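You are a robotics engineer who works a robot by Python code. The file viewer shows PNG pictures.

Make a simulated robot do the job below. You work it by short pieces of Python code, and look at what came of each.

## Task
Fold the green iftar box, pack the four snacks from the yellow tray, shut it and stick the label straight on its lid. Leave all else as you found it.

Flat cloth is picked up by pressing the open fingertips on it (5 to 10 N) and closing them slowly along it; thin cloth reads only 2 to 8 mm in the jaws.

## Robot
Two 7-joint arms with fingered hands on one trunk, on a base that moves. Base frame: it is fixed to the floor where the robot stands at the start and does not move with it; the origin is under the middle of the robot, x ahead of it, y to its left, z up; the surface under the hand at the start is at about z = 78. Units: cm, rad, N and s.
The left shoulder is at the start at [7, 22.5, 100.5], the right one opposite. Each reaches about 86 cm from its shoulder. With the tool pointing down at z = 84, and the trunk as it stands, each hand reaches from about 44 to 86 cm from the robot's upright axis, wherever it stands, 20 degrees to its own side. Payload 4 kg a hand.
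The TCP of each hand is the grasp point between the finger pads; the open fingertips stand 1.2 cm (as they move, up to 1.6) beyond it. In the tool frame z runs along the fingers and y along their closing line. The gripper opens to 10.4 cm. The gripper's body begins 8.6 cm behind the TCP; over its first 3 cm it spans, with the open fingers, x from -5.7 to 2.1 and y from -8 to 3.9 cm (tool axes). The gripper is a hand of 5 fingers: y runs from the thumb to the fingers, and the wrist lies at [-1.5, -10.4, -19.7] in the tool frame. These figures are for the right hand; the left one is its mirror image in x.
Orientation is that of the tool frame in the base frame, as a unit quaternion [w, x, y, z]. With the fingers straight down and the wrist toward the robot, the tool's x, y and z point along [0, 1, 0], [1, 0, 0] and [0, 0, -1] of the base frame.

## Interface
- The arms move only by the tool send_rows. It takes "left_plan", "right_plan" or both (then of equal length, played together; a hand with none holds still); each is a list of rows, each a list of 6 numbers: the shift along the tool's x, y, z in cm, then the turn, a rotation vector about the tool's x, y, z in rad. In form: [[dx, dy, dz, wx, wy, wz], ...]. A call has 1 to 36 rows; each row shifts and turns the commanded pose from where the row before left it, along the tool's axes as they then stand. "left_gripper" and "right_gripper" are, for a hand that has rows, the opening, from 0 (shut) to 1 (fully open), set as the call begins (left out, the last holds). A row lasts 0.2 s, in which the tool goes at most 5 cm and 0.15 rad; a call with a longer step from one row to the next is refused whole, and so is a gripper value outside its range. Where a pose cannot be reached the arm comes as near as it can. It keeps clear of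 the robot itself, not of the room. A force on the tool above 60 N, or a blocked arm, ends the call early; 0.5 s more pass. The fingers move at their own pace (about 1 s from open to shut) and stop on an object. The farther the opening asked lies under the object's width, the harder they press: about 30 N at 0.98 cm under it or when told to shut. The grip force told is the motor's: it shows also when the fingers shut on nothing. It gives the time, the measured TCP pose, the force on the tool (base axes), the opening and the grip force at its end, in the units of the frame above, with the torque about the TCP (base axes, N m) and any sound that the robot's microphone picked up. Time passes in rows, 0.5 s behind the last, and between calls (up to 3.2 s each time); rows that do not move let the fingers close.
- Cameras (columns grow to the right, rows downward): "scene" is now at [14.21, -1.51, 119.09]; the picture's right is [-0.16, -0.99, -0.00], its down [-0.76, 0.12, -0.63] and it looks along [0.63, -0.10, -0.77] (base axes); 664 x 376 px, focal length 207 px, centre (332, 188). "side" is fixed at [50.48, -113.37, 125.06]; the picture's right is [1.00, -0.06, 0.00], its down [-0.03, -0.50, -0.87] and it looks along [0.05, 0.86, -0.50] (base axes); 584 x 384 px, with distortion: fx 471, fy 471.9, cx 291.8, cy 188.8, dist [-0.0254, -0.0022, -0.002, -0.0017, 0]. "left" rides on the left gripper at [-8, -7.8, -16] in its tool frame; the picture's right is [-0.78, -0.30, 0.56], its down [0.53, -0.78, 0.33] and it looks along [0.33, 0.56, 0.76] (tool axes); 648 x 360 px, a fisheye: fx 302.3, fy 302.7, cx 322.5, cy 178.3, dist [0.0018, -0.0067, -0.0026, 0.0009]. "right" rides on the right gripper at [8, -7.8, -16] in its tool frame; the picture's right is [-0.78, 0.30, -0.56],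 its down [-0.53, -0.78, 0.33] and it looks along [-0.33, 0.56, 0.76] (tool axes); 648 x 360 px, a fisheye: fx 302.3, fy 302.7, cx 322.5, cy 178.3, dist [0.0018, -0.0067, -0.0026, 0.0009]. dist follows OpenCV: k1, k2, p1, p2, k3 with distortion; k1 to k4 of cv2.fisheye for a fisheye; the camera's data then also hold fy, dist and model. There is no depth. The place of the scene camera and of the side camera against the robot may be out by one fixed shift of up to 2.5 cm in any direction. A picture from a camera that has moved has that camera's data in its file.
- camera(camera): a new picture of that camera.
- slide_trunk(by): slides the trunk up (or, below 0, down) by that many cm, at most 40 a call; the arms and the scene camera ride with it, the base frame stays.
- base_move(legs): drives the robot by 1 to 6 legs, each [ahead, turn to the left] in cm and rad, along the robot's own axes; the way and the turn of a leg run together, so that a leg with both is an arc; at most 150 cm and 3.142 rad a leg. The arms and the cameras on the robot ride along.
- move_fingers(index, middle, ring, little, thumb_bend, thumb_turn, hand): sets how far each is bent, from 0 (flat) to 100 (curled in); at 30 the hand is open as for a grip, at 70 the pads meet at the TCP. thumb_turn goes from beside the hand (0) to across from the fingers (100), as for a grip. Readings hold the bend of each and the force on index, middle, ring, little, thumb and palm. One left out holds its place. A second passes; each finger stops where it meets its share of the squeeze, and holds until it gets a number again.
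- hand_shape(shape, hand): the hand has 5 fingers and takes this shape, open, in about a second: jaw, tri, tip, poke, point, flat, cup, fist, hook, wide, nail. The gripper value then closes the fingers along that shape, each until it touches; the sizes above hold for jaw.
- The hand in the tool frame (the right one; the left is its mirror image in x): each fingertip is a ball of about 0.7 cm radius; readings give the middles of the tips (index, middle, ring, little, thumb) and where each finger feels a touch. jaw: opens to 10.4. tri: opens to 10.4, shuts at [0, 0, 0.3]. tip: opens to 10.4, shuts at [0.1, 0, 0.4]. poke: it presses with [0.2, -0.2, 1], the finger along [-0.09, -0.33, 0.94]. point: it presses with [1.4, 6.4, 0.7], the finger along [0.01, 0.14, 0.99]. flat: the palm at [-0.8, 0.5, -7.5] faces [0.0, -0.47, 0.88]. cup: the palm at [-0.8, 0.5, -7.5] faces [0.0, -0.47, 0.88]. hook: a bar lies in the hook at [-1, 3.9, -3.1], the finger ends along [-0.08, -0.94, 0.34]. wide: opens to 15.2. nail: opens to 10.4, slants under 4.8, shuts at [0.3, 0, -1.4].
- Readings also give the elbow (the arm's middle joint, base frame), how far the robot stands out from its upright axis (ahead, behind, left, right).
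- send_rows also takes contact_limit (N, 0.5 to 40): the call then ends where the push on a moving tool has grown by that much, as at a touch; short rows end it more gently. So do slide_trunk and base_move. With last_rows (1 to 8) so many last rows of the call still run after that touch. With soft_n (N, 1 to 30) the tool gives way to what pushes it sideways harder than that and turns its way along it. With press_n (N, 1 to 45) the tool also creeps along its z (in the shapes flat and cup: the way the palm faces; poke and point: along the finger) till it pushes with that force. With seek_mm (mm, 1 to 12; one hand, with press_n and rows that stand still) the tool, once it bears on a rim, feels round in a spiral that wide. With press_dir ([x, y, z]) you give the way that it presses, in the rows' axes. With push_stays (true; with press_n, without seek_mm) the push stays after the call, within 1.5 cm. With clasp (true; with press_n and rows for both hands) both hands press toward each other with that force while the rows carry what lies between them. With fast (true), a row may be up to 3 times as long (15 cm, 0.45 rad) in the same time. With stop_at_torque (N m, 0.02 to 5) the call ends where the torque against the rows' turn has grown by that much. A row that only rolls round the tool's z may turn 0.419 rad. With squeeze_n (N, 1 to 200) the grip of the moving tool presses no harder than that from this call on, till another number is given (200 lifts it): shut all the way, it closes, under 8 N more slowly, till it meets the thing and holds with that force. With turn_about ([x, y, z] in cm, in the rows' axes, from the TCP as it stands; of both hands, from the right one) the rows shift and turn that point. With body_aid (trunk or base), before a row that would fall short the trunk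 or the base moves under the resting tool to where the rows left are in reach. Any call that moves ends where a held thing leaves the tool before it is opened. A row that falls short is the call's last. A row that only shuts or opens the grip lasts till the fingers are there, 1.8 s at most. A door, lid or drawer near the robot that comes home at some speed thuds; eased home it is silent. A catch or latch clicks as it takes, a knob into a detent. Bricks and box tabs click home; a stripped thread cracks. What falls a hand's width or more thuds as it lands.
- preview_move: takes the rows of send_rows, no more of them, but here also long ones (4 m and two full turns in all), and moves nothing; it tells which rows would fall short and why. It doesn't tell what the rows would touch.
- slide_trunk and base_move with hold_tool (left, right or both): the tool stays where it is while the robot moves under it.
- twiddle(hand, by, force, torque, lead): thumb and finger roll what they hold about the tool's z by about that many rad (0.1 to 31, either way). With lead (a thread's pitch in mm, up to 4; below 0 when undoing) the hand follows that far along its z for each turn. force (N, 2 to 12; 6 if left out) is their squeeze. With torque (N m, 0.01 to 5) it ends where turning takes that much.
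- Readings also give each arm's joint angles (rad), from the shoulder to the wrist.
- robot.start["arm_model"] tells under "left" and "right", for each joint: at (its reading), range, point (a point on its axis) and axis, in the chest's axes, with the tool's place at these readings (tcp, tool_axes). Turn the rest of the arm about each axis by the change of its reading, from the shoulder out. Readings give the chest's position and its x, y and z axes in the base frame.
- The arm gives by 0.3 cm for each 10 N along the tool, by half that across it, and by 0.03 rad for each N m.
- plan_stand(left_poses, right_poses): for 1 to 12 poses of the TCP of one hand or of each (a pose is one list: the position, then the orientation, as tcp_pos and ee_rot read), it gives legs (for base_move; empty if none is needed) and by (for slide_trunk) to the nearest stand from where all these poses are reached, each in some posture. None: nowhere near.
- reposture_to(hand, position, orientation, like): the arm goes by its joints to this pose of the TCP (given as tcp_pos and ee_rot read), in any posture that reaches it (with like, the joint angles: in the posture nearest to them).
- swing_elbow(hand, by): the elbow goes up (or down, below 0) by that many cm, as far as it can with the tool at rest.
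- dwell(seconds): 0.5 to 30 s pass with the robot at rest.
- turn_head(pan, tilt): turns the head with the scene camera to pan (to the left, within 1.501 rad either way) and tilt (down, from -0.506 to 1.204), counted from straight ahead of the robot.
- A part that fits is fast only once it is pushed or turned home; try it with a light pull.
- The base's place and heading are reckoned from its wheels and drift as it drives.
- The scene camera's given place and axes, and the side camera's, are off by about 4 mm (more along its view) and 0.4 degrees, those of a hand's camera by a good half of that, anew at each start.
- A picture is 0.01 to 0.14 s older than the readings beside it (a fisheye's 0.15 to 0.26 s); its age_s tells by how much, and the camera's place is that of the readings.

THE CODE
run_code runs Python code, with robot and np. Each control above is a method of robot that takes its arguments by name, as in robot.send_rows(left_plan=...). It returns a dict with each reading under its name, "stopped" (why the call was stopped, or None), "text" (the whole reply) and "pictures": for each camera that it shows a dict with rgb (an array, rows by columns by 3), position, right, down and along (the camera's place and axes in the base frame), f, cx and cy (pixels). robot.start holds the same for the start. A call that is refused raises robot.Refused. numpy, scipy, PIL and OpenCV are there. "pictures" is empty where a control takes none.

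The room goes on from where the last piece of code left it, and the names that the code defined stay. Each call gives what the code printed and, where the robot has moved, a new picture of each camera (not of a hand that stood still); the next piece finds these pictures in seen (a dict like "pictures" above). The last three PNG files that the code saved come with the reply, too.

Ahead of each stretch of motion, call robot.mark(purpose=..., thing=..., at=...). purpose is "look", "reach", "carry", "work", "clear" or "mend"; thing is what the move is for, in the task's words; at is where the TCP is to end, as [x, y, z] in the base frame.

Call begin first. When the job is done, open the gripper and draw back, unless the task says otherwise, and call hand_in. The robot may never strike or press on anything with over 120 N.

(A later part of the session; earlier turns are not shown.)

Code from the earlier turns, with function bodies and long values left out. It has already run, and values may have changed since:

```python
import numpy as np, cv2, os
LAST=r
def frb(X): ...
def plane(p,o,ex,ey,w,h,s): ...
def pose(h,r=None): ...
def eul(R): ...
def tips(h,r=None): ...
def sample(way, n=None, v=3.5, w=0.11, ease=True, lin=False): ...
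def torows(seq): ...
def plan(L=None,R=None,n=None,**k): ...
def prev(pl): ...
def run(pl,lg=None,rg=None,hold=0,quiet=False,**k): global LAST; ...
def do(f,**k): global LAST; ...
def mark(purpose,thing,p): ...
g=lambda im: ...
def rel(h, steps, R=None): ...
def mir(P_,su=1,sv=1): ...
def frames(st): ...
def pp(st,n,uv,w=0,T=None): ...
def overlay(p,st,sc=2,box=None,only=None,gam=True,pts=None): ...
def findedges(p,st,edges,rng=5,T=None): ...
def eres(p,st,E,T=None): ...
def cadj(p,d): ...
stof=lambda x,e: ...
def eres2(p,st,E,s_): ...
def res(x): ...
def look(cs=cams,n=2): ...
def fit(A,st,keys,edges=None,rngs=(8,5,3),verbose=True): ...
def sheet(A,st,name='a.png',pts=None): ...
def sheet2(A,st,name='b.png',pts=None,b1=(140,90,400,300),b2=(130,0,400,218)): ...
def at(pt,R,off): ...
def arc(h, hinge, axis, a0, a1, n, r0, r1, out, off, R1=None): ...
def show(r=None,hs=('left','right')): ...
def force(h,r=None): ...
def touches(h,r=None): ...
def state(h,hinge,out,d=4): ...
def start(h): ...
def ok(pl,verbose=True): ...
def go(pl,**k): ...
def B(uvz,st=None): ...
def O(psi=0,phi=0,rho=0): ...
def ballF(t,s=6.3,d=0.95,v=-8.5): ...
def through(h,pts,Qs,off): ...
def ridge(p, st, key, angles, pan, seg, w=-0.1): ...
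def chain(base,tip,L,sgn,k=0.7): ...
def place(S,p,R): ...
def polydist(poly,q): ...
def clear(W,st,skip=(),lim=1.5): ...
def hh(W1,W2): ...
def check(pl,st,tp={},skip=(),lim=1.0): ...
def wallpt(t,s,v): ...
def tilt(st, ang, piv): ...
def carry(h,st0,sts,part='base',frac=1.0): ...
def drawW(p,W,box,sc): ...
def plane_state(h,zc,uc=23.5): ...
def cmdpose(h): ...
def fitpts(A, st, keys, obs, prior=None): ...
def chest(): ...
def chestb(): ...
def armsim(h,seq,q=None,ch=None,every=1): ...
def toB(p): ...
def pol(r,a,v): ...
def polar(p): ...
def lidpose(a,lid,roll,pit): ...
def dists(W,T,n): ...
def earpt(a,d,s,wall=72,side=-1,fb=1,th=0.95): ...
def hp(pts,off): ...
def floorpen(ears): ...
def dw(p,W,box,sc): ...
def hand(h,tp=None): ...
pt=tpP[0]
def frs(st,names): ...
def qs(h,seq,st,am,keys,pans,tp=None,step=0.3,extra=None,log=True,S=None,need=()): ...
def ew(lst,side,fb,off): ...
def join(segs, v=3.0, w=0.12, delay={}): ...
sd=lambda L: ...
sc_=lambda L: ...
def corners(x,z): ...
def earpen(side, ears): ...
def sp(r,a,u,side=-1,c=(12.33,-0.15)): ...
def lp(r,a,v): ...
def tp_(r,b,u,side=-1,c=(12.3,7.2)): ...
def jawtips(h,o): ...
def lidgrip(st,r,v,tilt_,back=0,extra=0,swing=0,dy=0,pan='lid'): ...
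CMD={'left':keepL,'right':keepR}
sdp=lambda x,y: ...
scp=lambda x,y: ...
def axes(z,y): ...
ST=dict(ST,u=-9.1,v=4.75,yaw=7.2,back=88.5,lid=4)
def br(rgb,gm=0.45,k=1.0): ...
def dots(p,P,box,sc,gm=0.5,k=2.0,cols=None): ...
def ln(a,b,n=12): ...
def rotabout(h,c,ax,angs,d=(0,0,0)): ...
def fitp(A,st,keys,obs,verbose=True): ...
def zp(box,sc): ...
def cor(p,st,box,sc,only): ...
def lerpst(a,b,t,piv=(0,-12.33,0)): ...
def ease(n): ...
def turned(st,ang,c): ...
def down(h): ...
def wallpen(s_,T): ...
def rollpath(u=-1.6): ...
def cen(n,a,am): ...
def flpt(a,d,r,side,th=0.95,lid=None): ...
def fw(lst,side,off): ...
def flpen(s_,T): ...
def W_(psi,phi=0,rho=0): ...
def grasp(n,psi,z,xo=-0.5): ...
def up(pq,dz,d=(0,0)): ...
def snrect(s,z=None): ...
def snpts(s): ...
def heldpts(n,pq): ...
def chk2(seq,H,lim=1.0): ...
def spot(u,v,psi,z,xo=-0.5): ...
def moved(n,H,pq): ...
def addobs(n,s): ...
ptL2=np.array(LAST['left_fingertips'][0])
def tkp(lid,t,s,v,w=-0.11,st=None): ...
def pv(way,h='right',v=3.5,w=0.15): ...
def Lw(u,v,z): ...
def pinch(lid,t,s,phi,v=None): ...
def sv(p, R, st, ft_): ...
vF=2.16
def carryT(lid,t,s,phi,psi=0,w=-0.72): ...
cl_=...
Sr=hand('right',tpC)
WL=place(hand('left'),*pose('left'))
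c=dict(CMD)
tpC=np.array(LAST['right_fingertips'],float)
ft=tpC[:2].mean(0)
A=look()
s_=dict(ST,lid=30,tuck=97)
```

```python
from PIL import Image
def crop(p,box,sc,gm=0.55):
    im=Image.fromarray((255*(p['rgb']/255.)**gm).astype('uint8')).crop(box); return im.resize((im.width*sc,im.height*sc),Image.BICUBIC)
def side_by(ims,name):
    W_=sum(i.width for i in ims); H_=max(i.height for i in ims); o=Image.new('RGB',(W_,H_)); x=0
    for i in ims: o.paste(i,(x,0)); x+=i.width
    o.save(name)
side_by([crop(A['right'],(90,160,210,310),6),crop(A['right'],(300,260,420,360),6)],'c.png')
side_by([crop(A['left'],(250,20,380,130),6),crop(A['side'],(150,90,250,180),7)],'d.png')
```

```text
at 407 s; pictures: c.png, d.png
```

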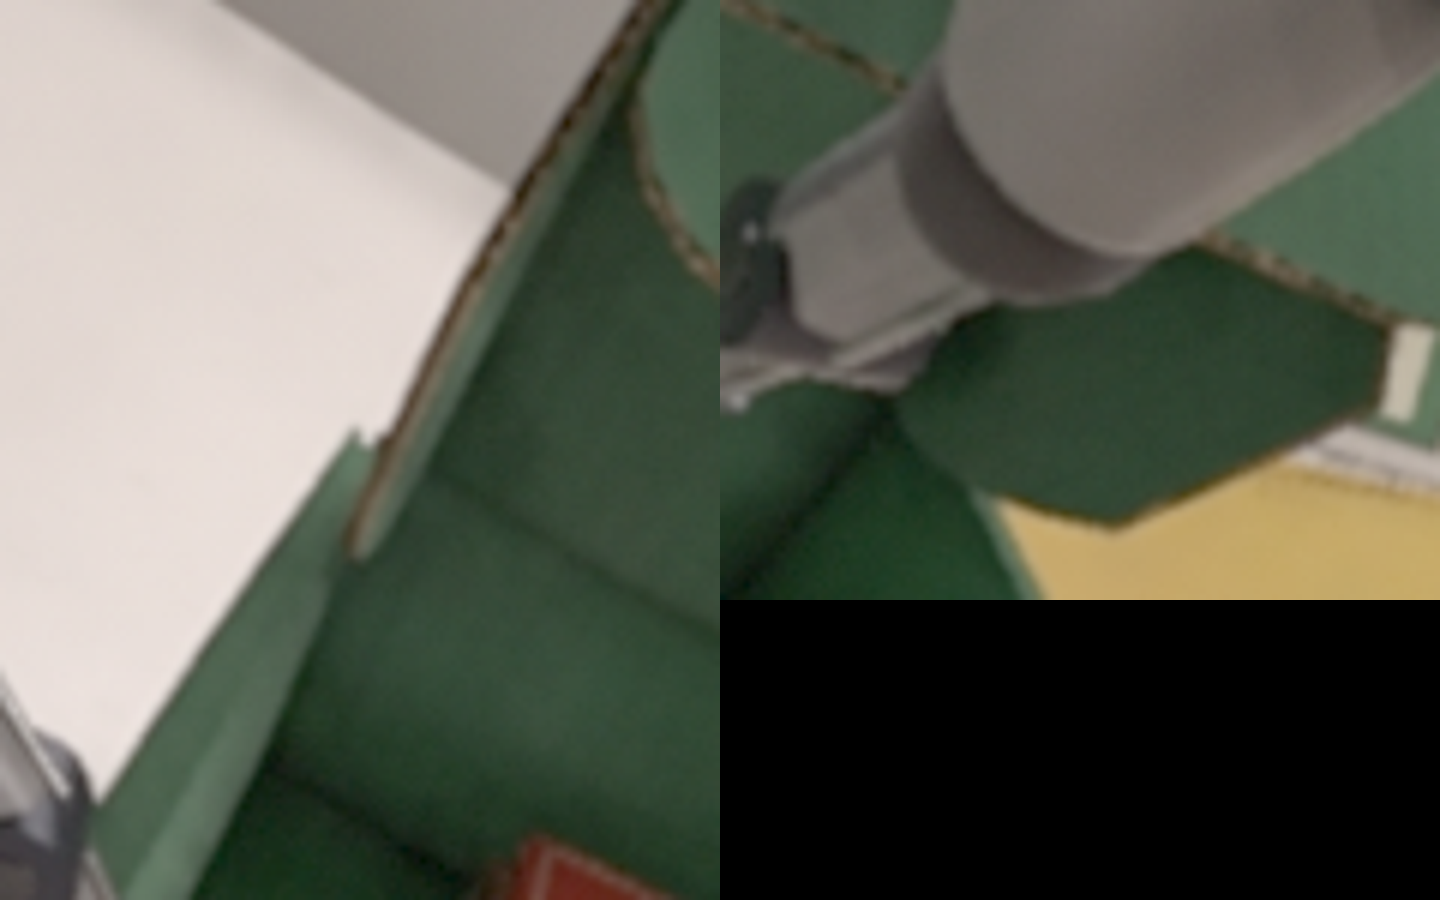

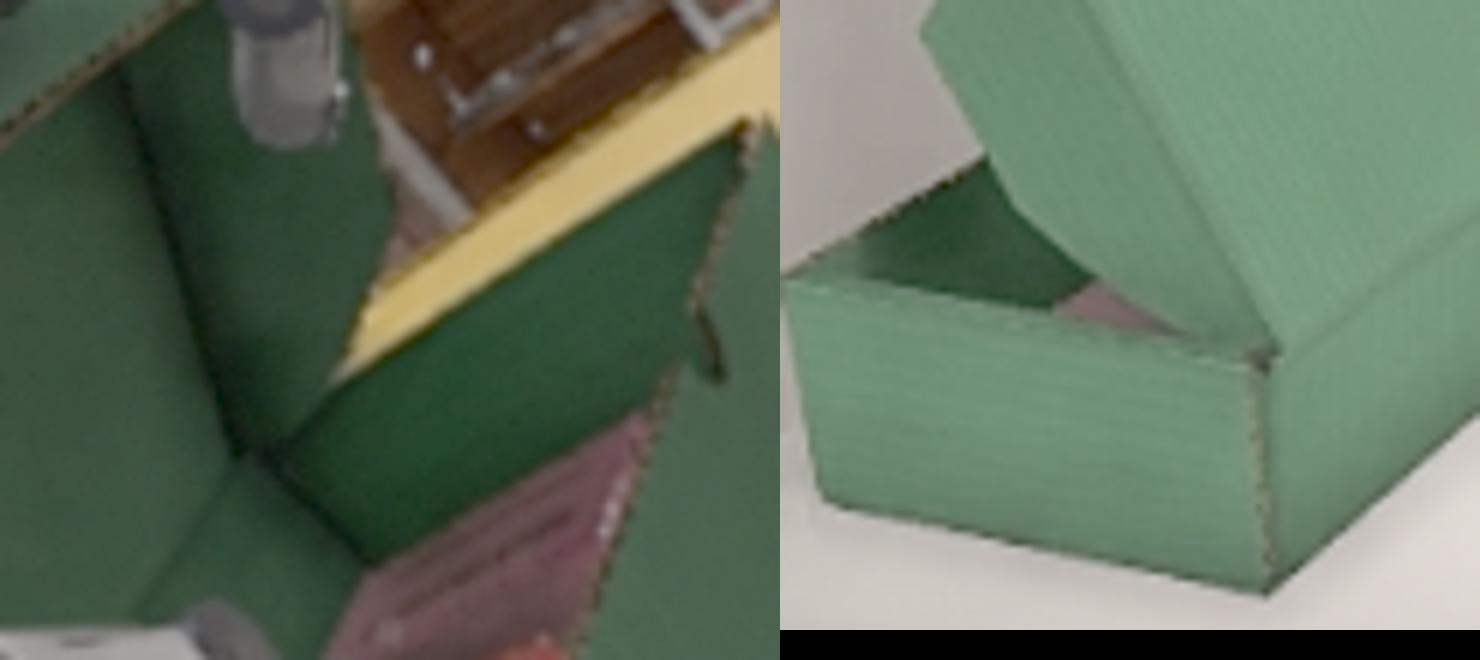

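```python
T=frames(dict(ST,lid=29.5,tuck=95.5))['tuck']; print(((tips('right')-T[1])@T[0]-[30.63,0,0]).round(2))
r=go(plan(R=[carryT(45,101,3.9,47,w=-0.66),carryT(60,102,3.72,45,w=-0.66)],v=1.3))
show(hs=('left',))
A=look(); s_=dict(ST,lid=60,tuck=98); sheet(A,s_); sheet2(A,s_)
```

```text
[[ 3.68  3.26 -0.52]
 [ 3.88  1.46 -0.67]
 [ 4.26 -0.2  -1.  ]
 [ 4.34 -1.71 -2.2 ]
 [ 9.72  1.91  1.27]]
t: 408.6
right p [-16.01  -4.87  12.06] eul [-0.5 45.3  0.1] F [-3.8  1.1  2.4] w 4.48 ff [4.4, 0.1, 0.0, 0.1, 0.0, 0.0] q [0.6, 0.15, -1.53, 2.04, -0.85, -1.76, 1.31] el [-34. -36.  12.]
   tips [[-15.6, -4.25, 12.06], [-15.63, -6.1, 12.19], [-15.97, -7.65, 12.38], [-16.58, -9.15, 13.44], [-19.9, -5.52, 7.97]] touch {0: [-14.91, -4.66, 11.51]}
t: 408.6
left p [-16.01  10.35   4.76] eul [-70.3  27.   -0.2] F [ 1.8 -0.3 12.3] w 9.59 ff [12.8, 0.0, 0.1, 0.1, 0.0, 0.0] q [-0.01, 0.57, 0.09, 1.86, 1.59, -1.33, -1.12] el [-51.  29.  11.]
   tips [[-15.45, 4.58, 7.59], [-16.26, 13.68, 9.54], [-14.9, 14.66, 9.82], [-13.78, 15.25, 10.34], [-17.12, 8.48, 8.48]] touch {0: [-15.45, 4.61, 7.13]}
at 409 s; pictures: scene, right, left, side, a.png, b.png
```

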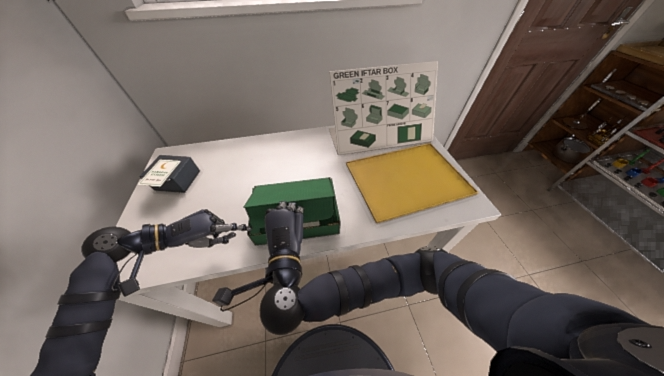

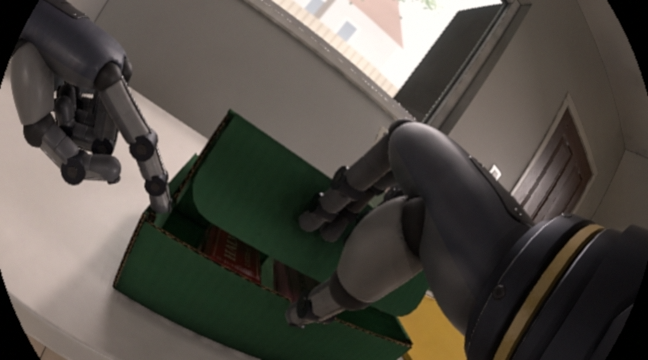

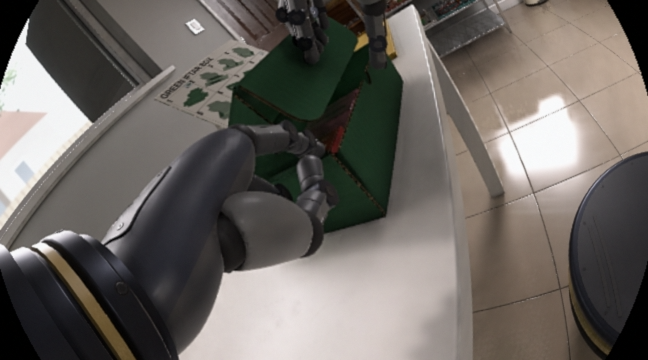

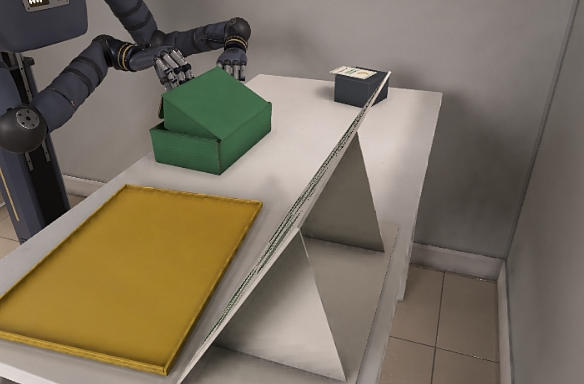

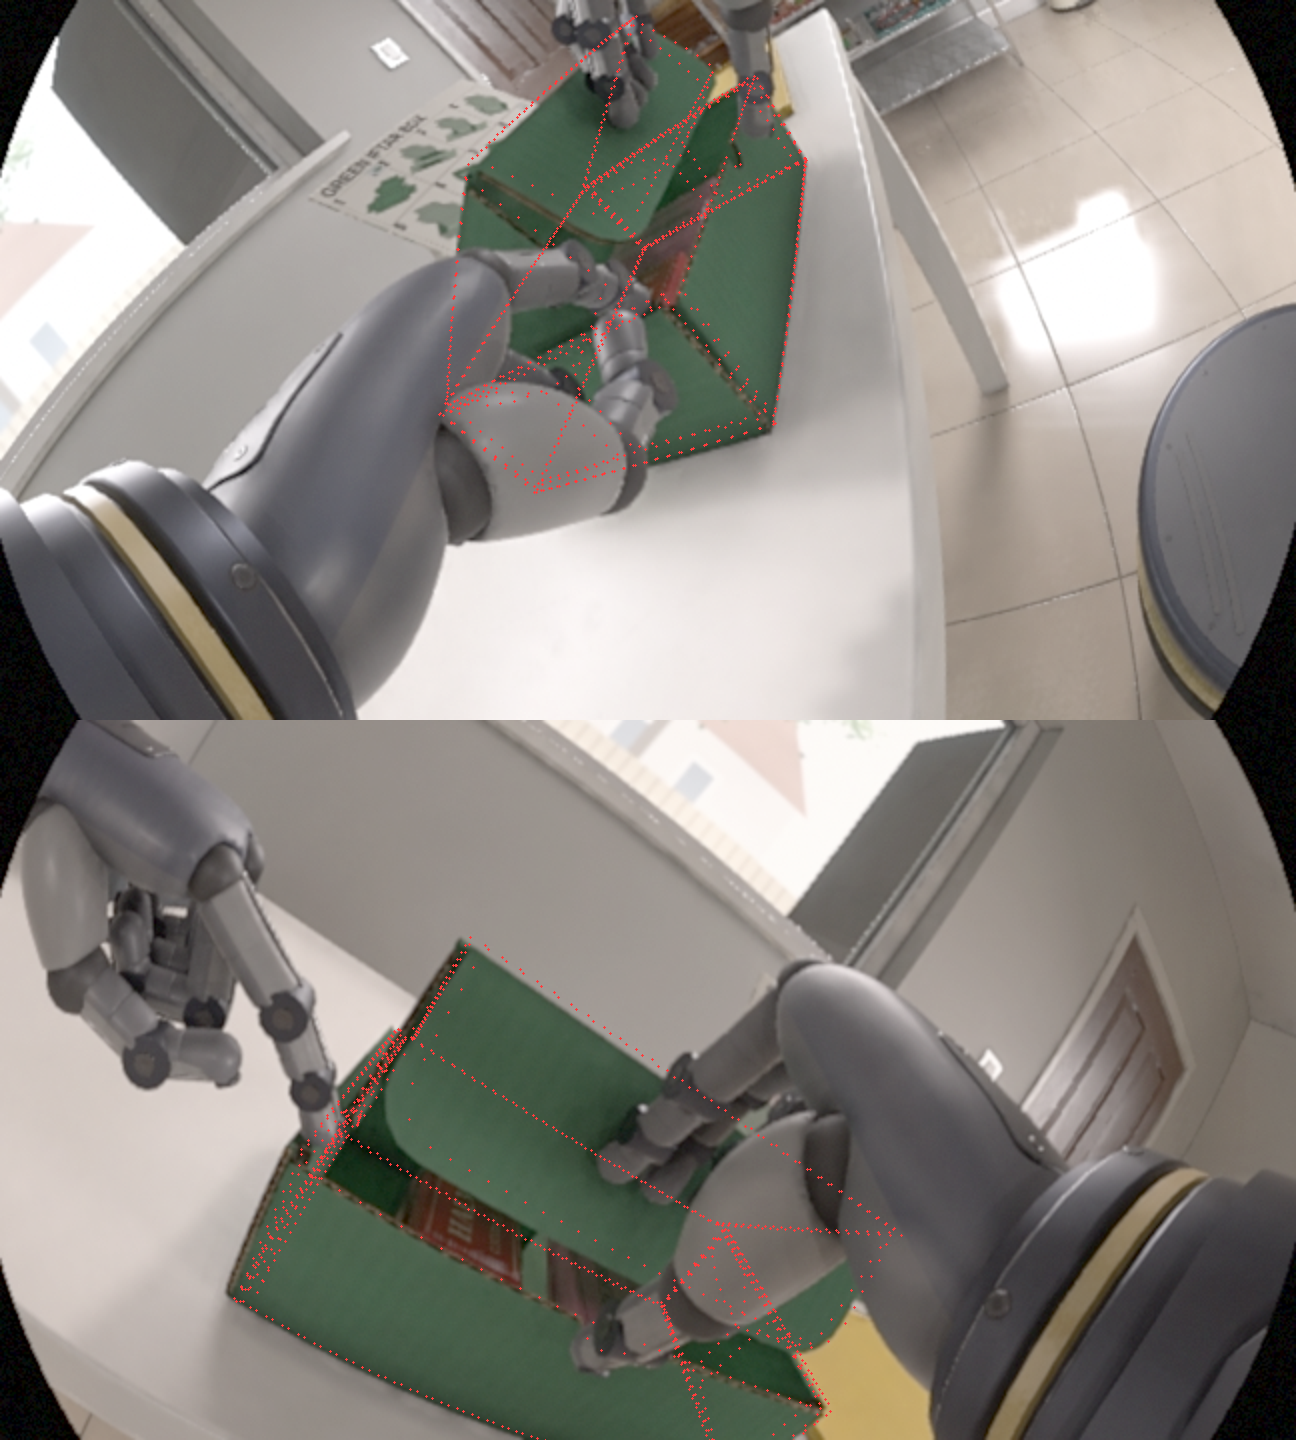

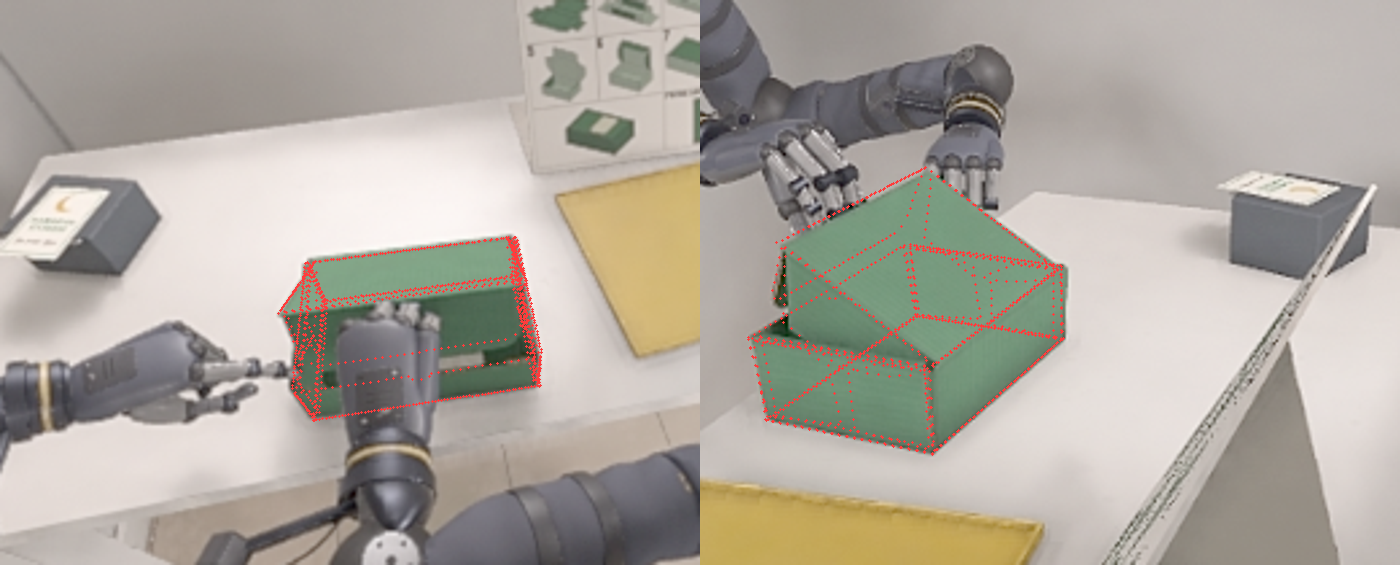

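```python
r=go(plan(R=[carryT(68,101,3.6,45,w=-0.66),carryT(74.5,99,3.52,45,w=-0.66)],v=1.0))
show(hs=('left',))
A=look(); s_=dict(ST,lid=75,tuck=96); sheet(A,s_); sheet2(A,s_)
```

```text
t: 410.1
right p [-17.08  -4.91   8.25] eul [-0.6 45.2 -0.1] F [-4.9  0.2  2.1] w 4.34 ff [2.2, 3.5, 0.0, 0.0, 0.0, 0.0] q [0.56, 0.17, -1.58, 1.97, -0.9, -1.74, 1.4] el [-36. -37.  11.]
   tips [[-16.8, -4.37, 8.09], [-16.78, -5.88, 8.35], [-17.04, -7.69, 8.57], [-17.65, -9.18, 9.64], [-20.98, -5.56, 4.17]] touch {0: [-16.01, -4.87, 7.73], 1: [-15.53, -6.08, 9.75]}
t: 410.1
left p [-16.03  10.34   4.77] eul [-70.3  27.   -0.2] F [ 1.2 -0.3 12.7] w 0.02 ff [13.0, 0.0, 0.0, 0.0, 0.1, 0.0] q [-0.01, 0.57, 0.09, 1.86, 1.59, -1.33, -1.12] el [-51.  29.  11.]
   tips [[-15.47, 4.57, 7.6], [-16.28, 13.67, 9.55], [-14.92, 14.66, 9.83], [-13.8, 15.25, 10.35], [-17.13, 8.47, 8.49]] touch {0: [-15.41, 4.55, 7.22]}
at 410 s; pictures: scene, right, left, side, a.png, b.png
```

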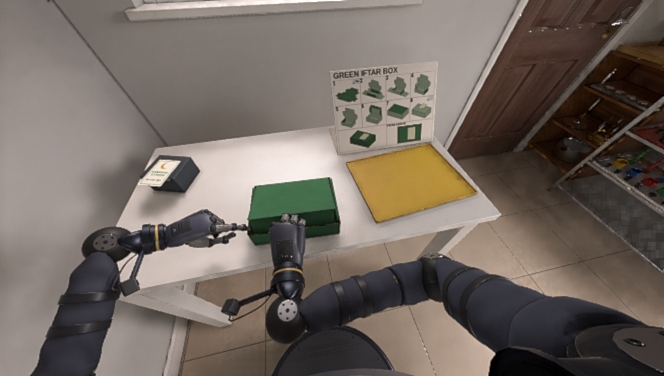

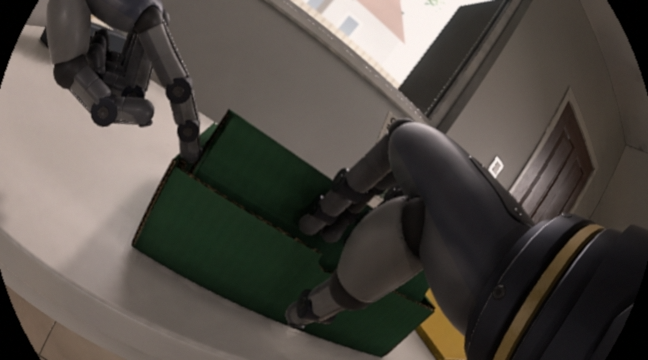

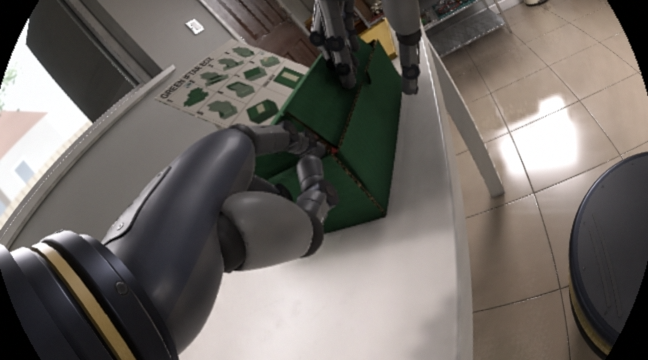

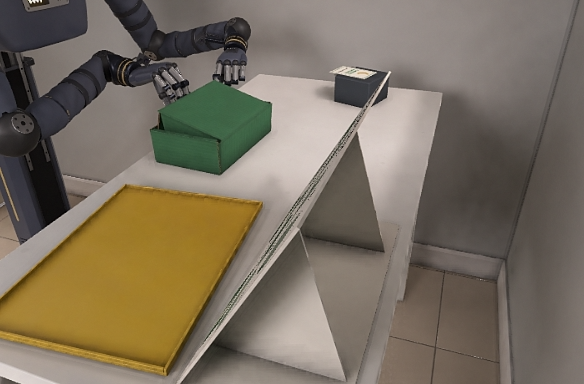

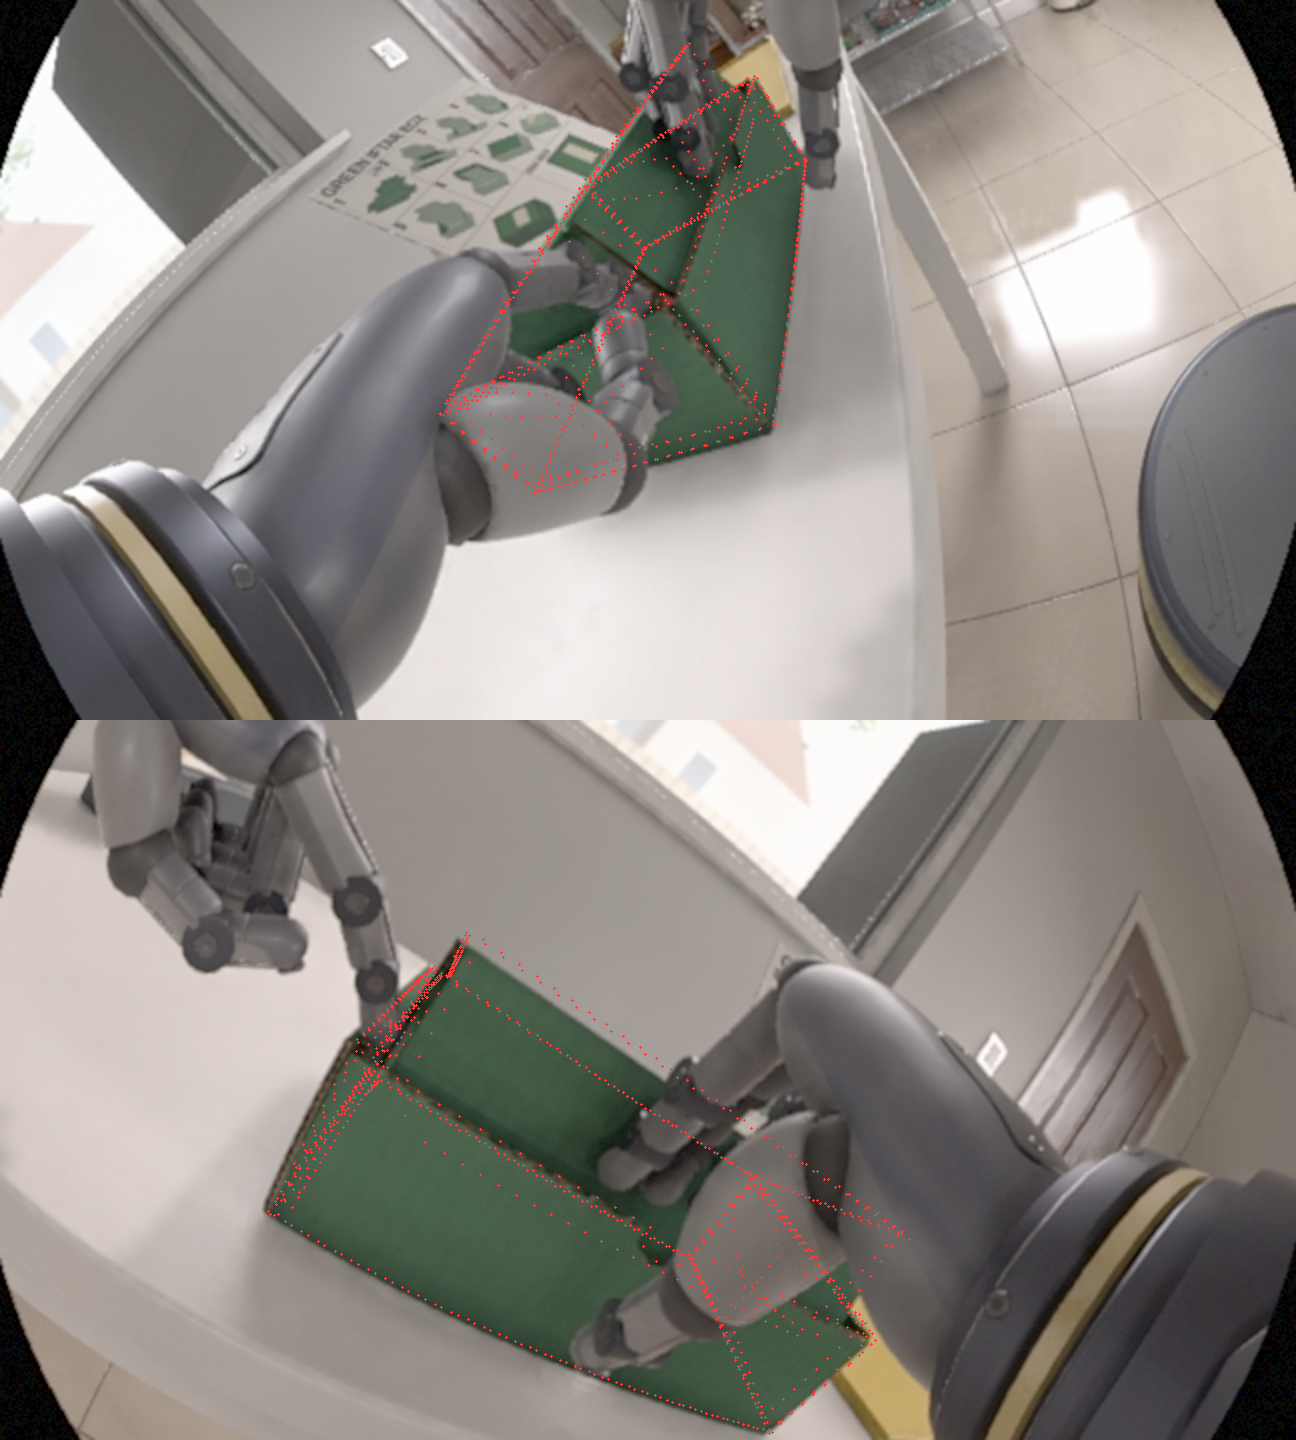

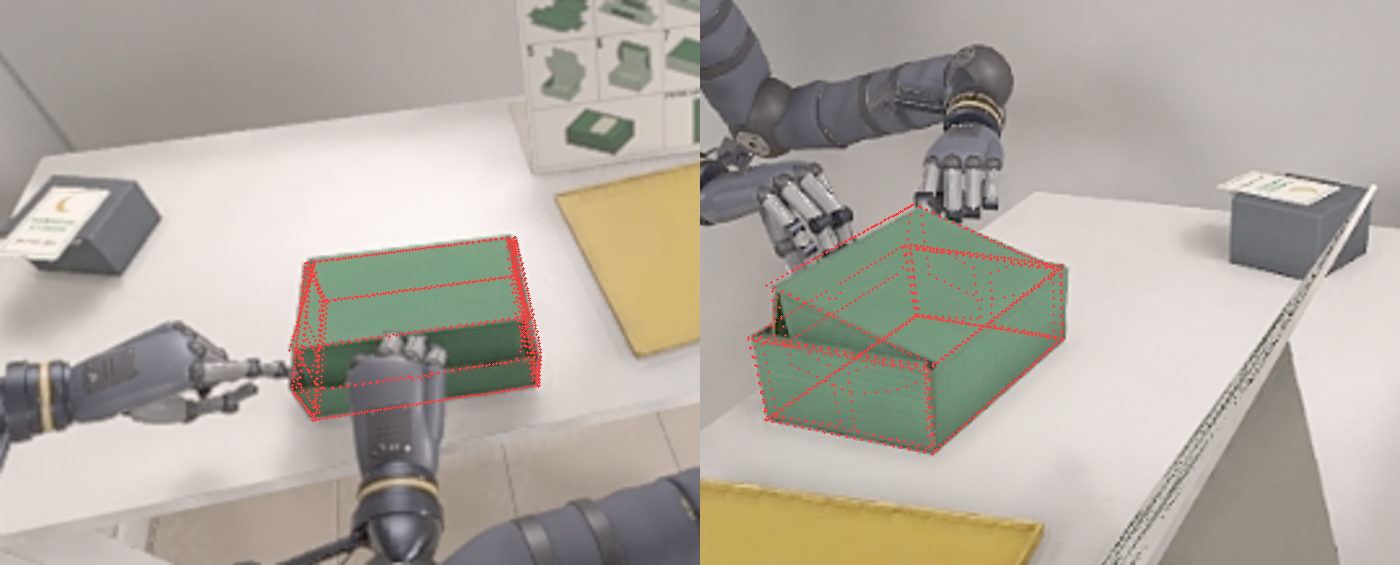

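```python
ST.update(lid=75,tuck=96)
def lidp(lid,r_,v,h): return pp(dict(ST,lid=lid),'lid',(15.266+r_,v),w=-0.22-h)[0]
def Lp(P,psi=-66,phi=14): R=O(psi,phi,0); return (at(P,R,ptL2),R)
print(toB(lidp(75,12.8,7.8,0.55)),toB(lidp(92,12.8,7.8,0.55)),toB(lidp(95,12.8,7.8,0.55)))
wl=[Lw(-6.7,12.1,8.4),Lp(B((-6.3,12.7,11.0)),-69,21),Lp(B((-5.2,11.8,13.3)),-67,16),Lp(B((-4.0,8.6,13.2))),Lp(lidp(75,12.8,7.8,0.6))]
pl=plan(L=wl,v=1.6)
check(pl,ST,lim=0.9); print(len(pl['left'])); ok(pl)
```

```text
[-3.83304729  7.8        11.53813   ] [-4.58823108  7.8         7.82507723] [-4.60575435  7.8         7.15426401]
1 {'l': {'tuck': (0.8, 'index'), 'eFL': (-0.0, 'index'), 'outL': (-0.2, 'index'), 'topL': (-0.3, 'index'), 'inL': (-0.2, 'index'), 'flL': (0.4, 'index')}} 
2 {'l': {'tuck': (0.8, 'index'), 'outL': (0.8, 'index'), 'topL': (0.8, 'index'), 'inL': (0.9, 'index'), 'flL': (0.4, 'index')}} 
3 {'l': {'flL': (0.5, 'index')}} 
4 {'l': {'lid': (0.7, 'index'), 'flL': (0.6, 'index')}} 
5 {'l': {'lid': (0.7, 'index'), 'flL': (0.7, 'index')}} 
10 {'l': {'lid': (-0.1, 'index'), 'flL': (0.8, 'thumb')}} 
11
at 410 s; pictures: scene, side
```

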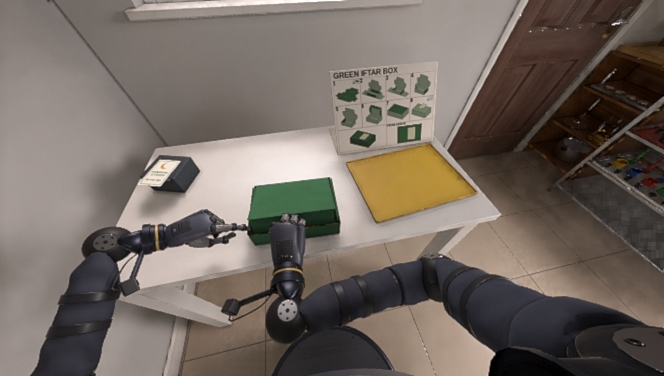

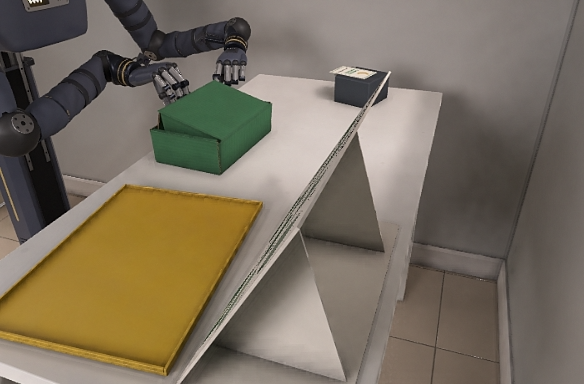

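```python
mark('reach','lid of the green iftar box',wl[-1][0])
wl[-1]=Lp(lidp(75,12.8,7.8,0.68))
r=go(plan(L=wl,v=1.6))
show(hs=('right',))
A=look(); sheet(A,ST); sheet2(A,ST)
```

```text
t: 412.6
left p [-13.65   6.41  10.02] eul [-66.7  11.8   0.2] F [1.  1.1 0.1] w 0.02 ff [0.5, 0.0, 0.1, 0.0, 0.1, 0.0] q [0.26, 0.62, -0.16, 2.03, 1.28, -1.4, -0.62] el [-43.  31.  13.]
   tips [[-12.5, 0.24, 11.28], [-13.6, 8.45, 15.48], [-12.27, 9.44, 15.88], [-11.14, 9.97, 16.44], [-14.29, 3.62, 13.24]] touch {0: [-12.64, 0.24, 10.57]}
t: 412.6
right p [-16.67  -4.95   8.11] eul [-0.7 44.9 -0.3] F [-1.8 -0.3  1.3] w 4.37 ff [0.0, 1.8, 0.0, 0.0, 0.0, 0.1] q [0.56, 0.17, -1.58, 1.96, -0.89, -1.73, 1.4] el [-35. -37.  11.]
   tips [[-16.3, -4.4, 7.92], [-16.18, -6.05, 8.23], [-16.64, -7.73, 8.44], [-17.25, -9.21, 9.52], [-20.53, -5.61, 4.13]] touch {1: [-15.05, -6.06, 9.75]}
at 413 s; pictures: scene, right, left, side, a.png, b.png
```

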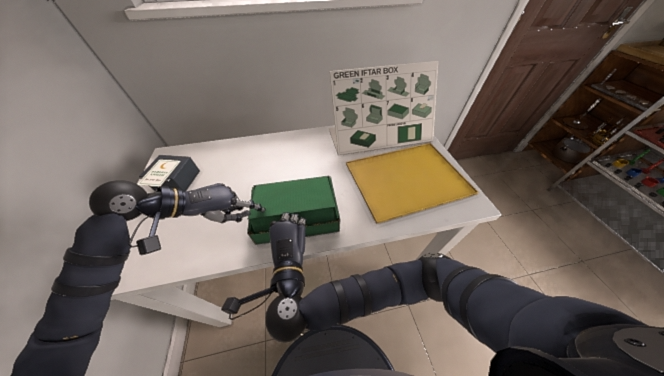

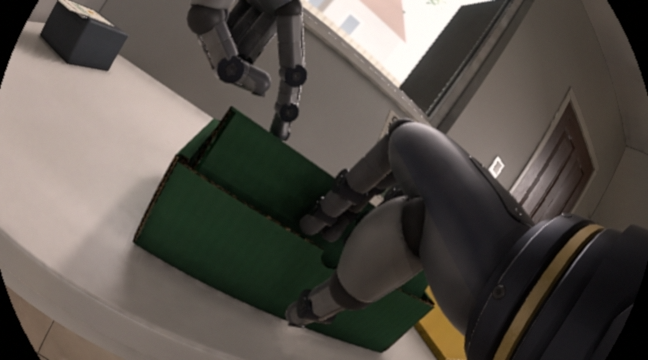

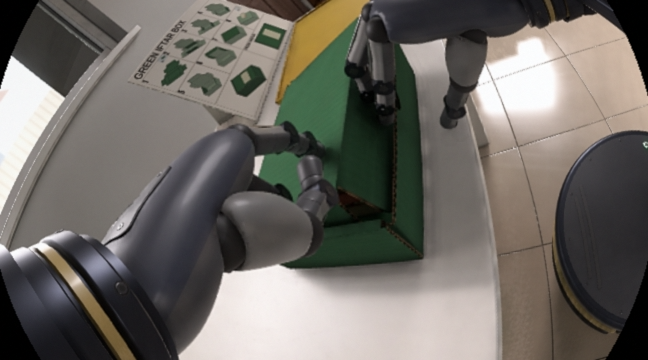

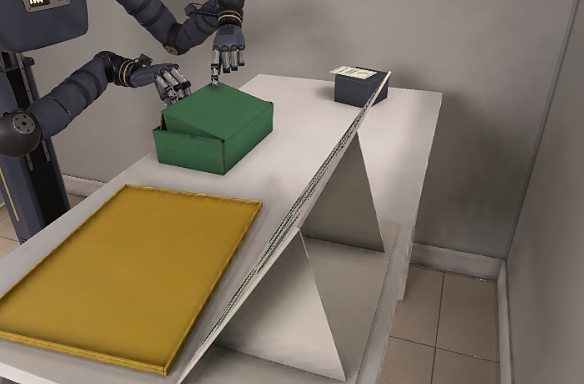

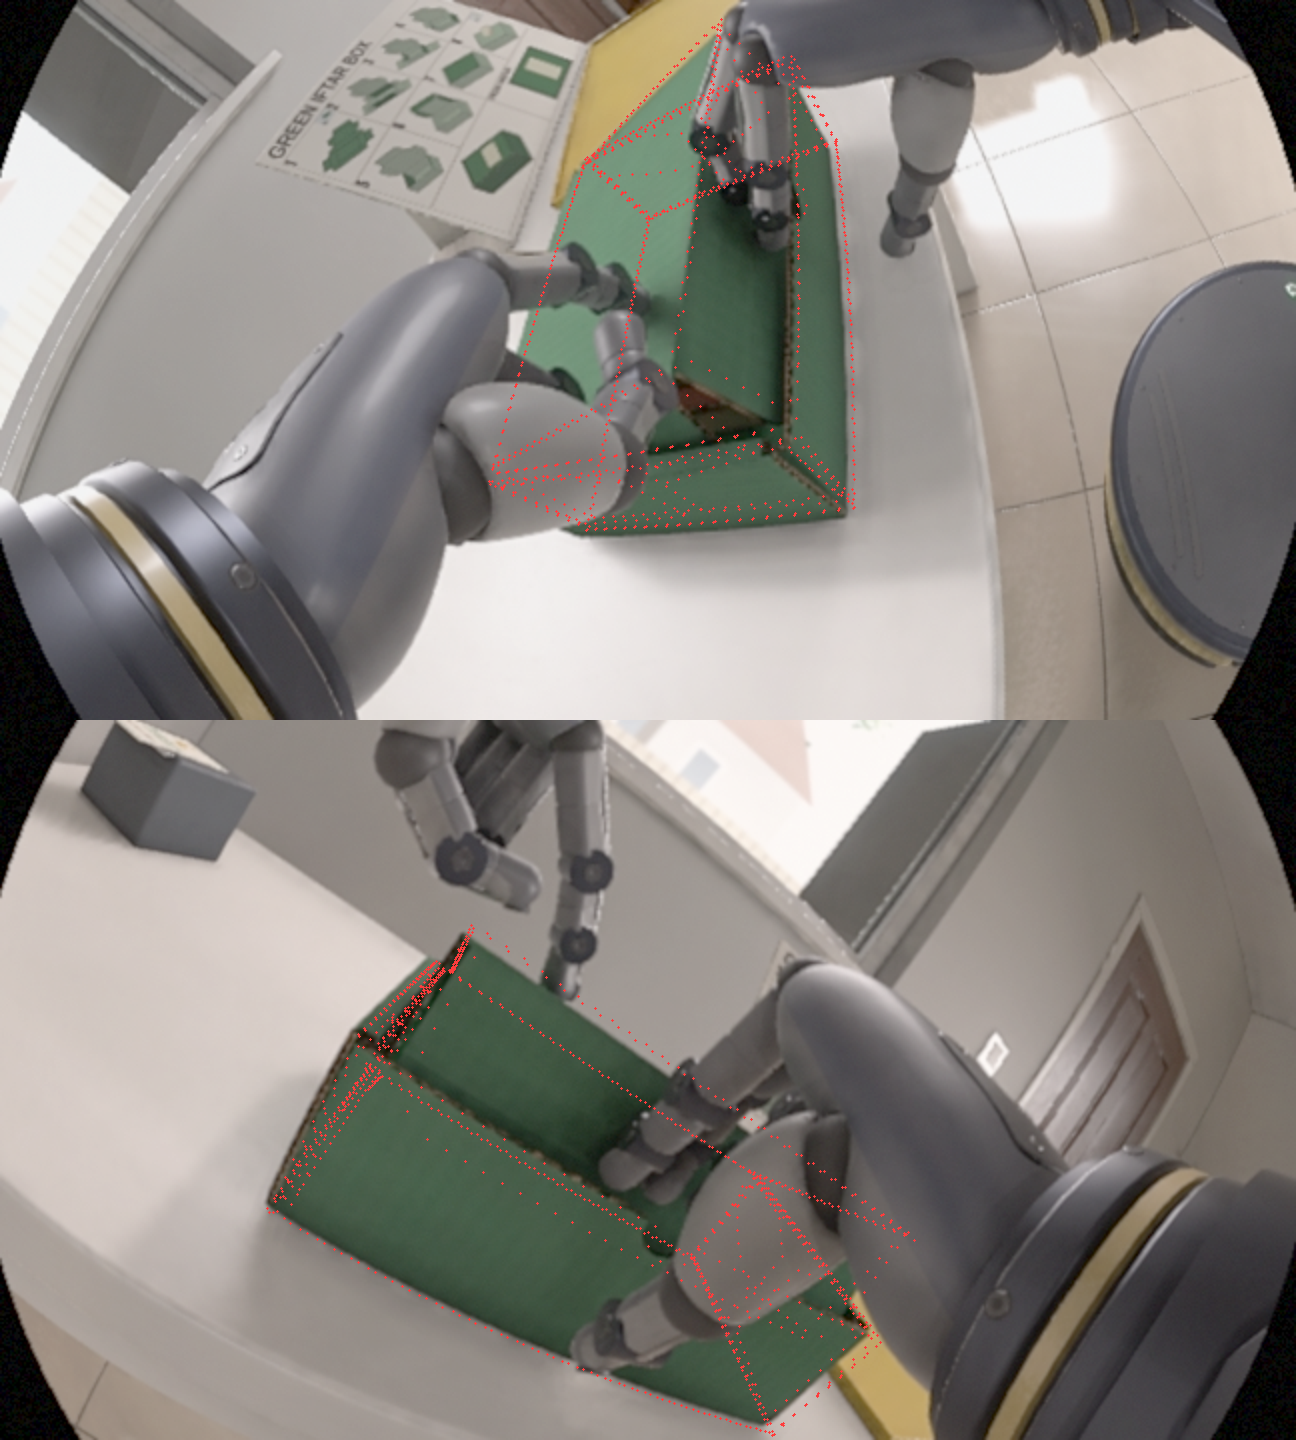

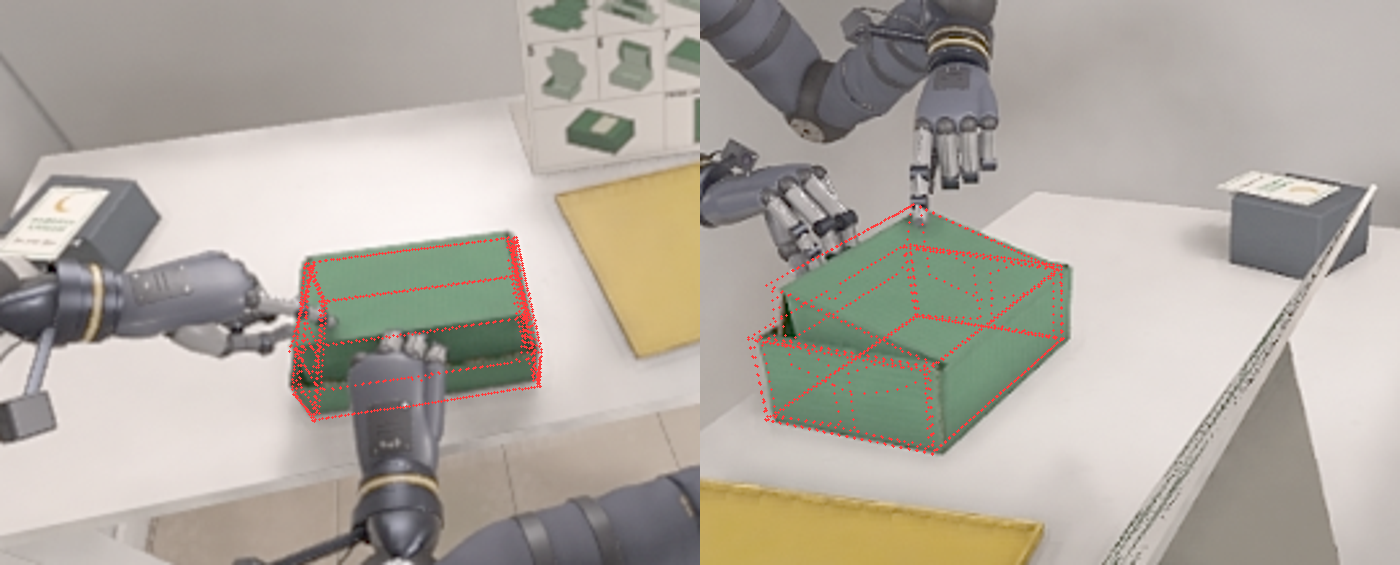

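```python
ST.update(u=-8.15,v=-7.3,yaw=0.5,lid=76)
print(toB(tips('left')[0]), toB(lidp(76,12.6,7.55,0.6)), LAST['left_fingertips'][0], toB(start('left')[0]+start('left')[1]@ptL2))
P0=toB(start('left')[0]+start('left')[1]@ptL2); RLp=start('left')[1]
def Lq(u,z): return (at(B((u,P0[1],z)),RLp,ptL2),RLp)
wl=[Lq(P0[0]-0.4,9.9),Lq(P0[0]-0.65,7.9)]
p,R=start('right')
waitR=hp([(1.0,-17,14.5,68,24,0)],pt)[0]
wr=[(p+np.array([-2.6,-0.2,0.7]),R),(B((-11.5,-3,13.5)),O(14,42,0)),(B((-8,-14,14.5)),O(42,32,0)),waitR]
pl=join({'right':wr,'left':wl},v={'right':3.2,'left':0.6},delay={'left':2})
check(pl,dict(ST,lid=85,tuck=88),lim=1.0); print(len(pl['left']))
q=armsim('right',pl['right'],every=3)
ok(pl)
```

```text
[-4.28845924  7.57604332 11.27636117] [-3.70167343  7.55       11.32018877] [-1.39, 6.25, 0.02] [-4.31700539  7.65571255 11.66244962]
5 {'l': {'lid': (0.8, 'index')}} 
6 {'l': {'lid': (0.2, 'index')}} 
7 {'l': {'lid': (-0.4, 'index')}} 
8 {'l': {'lid': (-0.7, 'index'), 'tuck': (0.6, 'thumb'), 'flL': (0.6, 'thumb')}} 
9 {'l': {'lid': (-0.8, 'index'), 'tuck': (0.3, 'thumb'), 'flL': (0.2, 'thumb')}} 
10 {'l': {'front': (1.0, 'thumb'), 'lid': (-0.7, 'index'), 'tuck': (-0.0, 'thumb'), 'outL': (0.7, 'thumb'), 'topL': (0.7, 'thumb'), 'flL': (0.0, 'thumb')}} 
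11 {'l': {'front': (1.0, 'thumb'), 'lid': (-0.7, 'index'), 'tuck': (-0.0, 'thumb'), 'outL': (0.7, 'thumb'), 'topL': (0.7, 'thumb'), 'flL': (0.0, 'thumb')}} 
12 {'l': {'front': (1.0, 'thumb'), 'lid': (-0.7, 'index'), 'tuck': (-0.0, 'thumb'), 'outL': (0.7, 'thumb'), 'topL': (0.7, 'thumb'), 'flL': (0.0, 'thumb')}} 
13 {'l': {'front': (1.0, 'thumb'), 'lid': (-0.7, 'index'), 'tuck': (-0.0, 'thumb'), 'outL': (0.7, 'thumb'), 'topL': (0.7, 'thumb'), 'flL': (0.0, 'thumb')}} 
14 {'l': {'front': (1.0, 'thumb'), 'lid': (-0.7, 'index'), 'tuck': (-0.0, 'thumb'), 'outL': (0.7, 'thumb'), 'topL': (0.7, 'thumb'), 'flL': (0.0, 'thumb')}} 
15
0 [0.56, 0.17, -1.58, 1.97, -0.89, -1.73, 1.4] err 0.0 sw 38.7 el [-35. -37.  11.] wr [-38.  -6.  15.]
3 [0.58, 0.3, -1.61, 2.22, -0.84, -1.71, 1.32] err 0.0 sw 32.2 el [-35. -41.  12.] wr [-40. -11.  19.]
6 [0.76, 0.79, -1.54, 2.51, -0.47, -1.27, 1.35] err 0.0 sw 23.8 el [-36. -55.  21.] wr [-37. -24.  23.]
9 [1.08, 1.23, -1.57, 2.38, 0.02, -0.44, 1.22] err 0.0 sw 27.5 el [-41. -64.  33.] wr [-28. -36.  26.]
12 [1.98, 1.08, -2.52, 2.0, 0.55, 0.22, 0.84] err 0.0 sw 37.9 el [-37. -62.  44.] wr [-19. -44.  26.]
14 [1.97, 0.96, -2.56, 1.76, 0.32, 0.5, 1.07] err 0.0 sw 44.0 el [-34. -60.  45.] wr [-13. -47.  26.]
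at 413 s; pictures: scene, side
```

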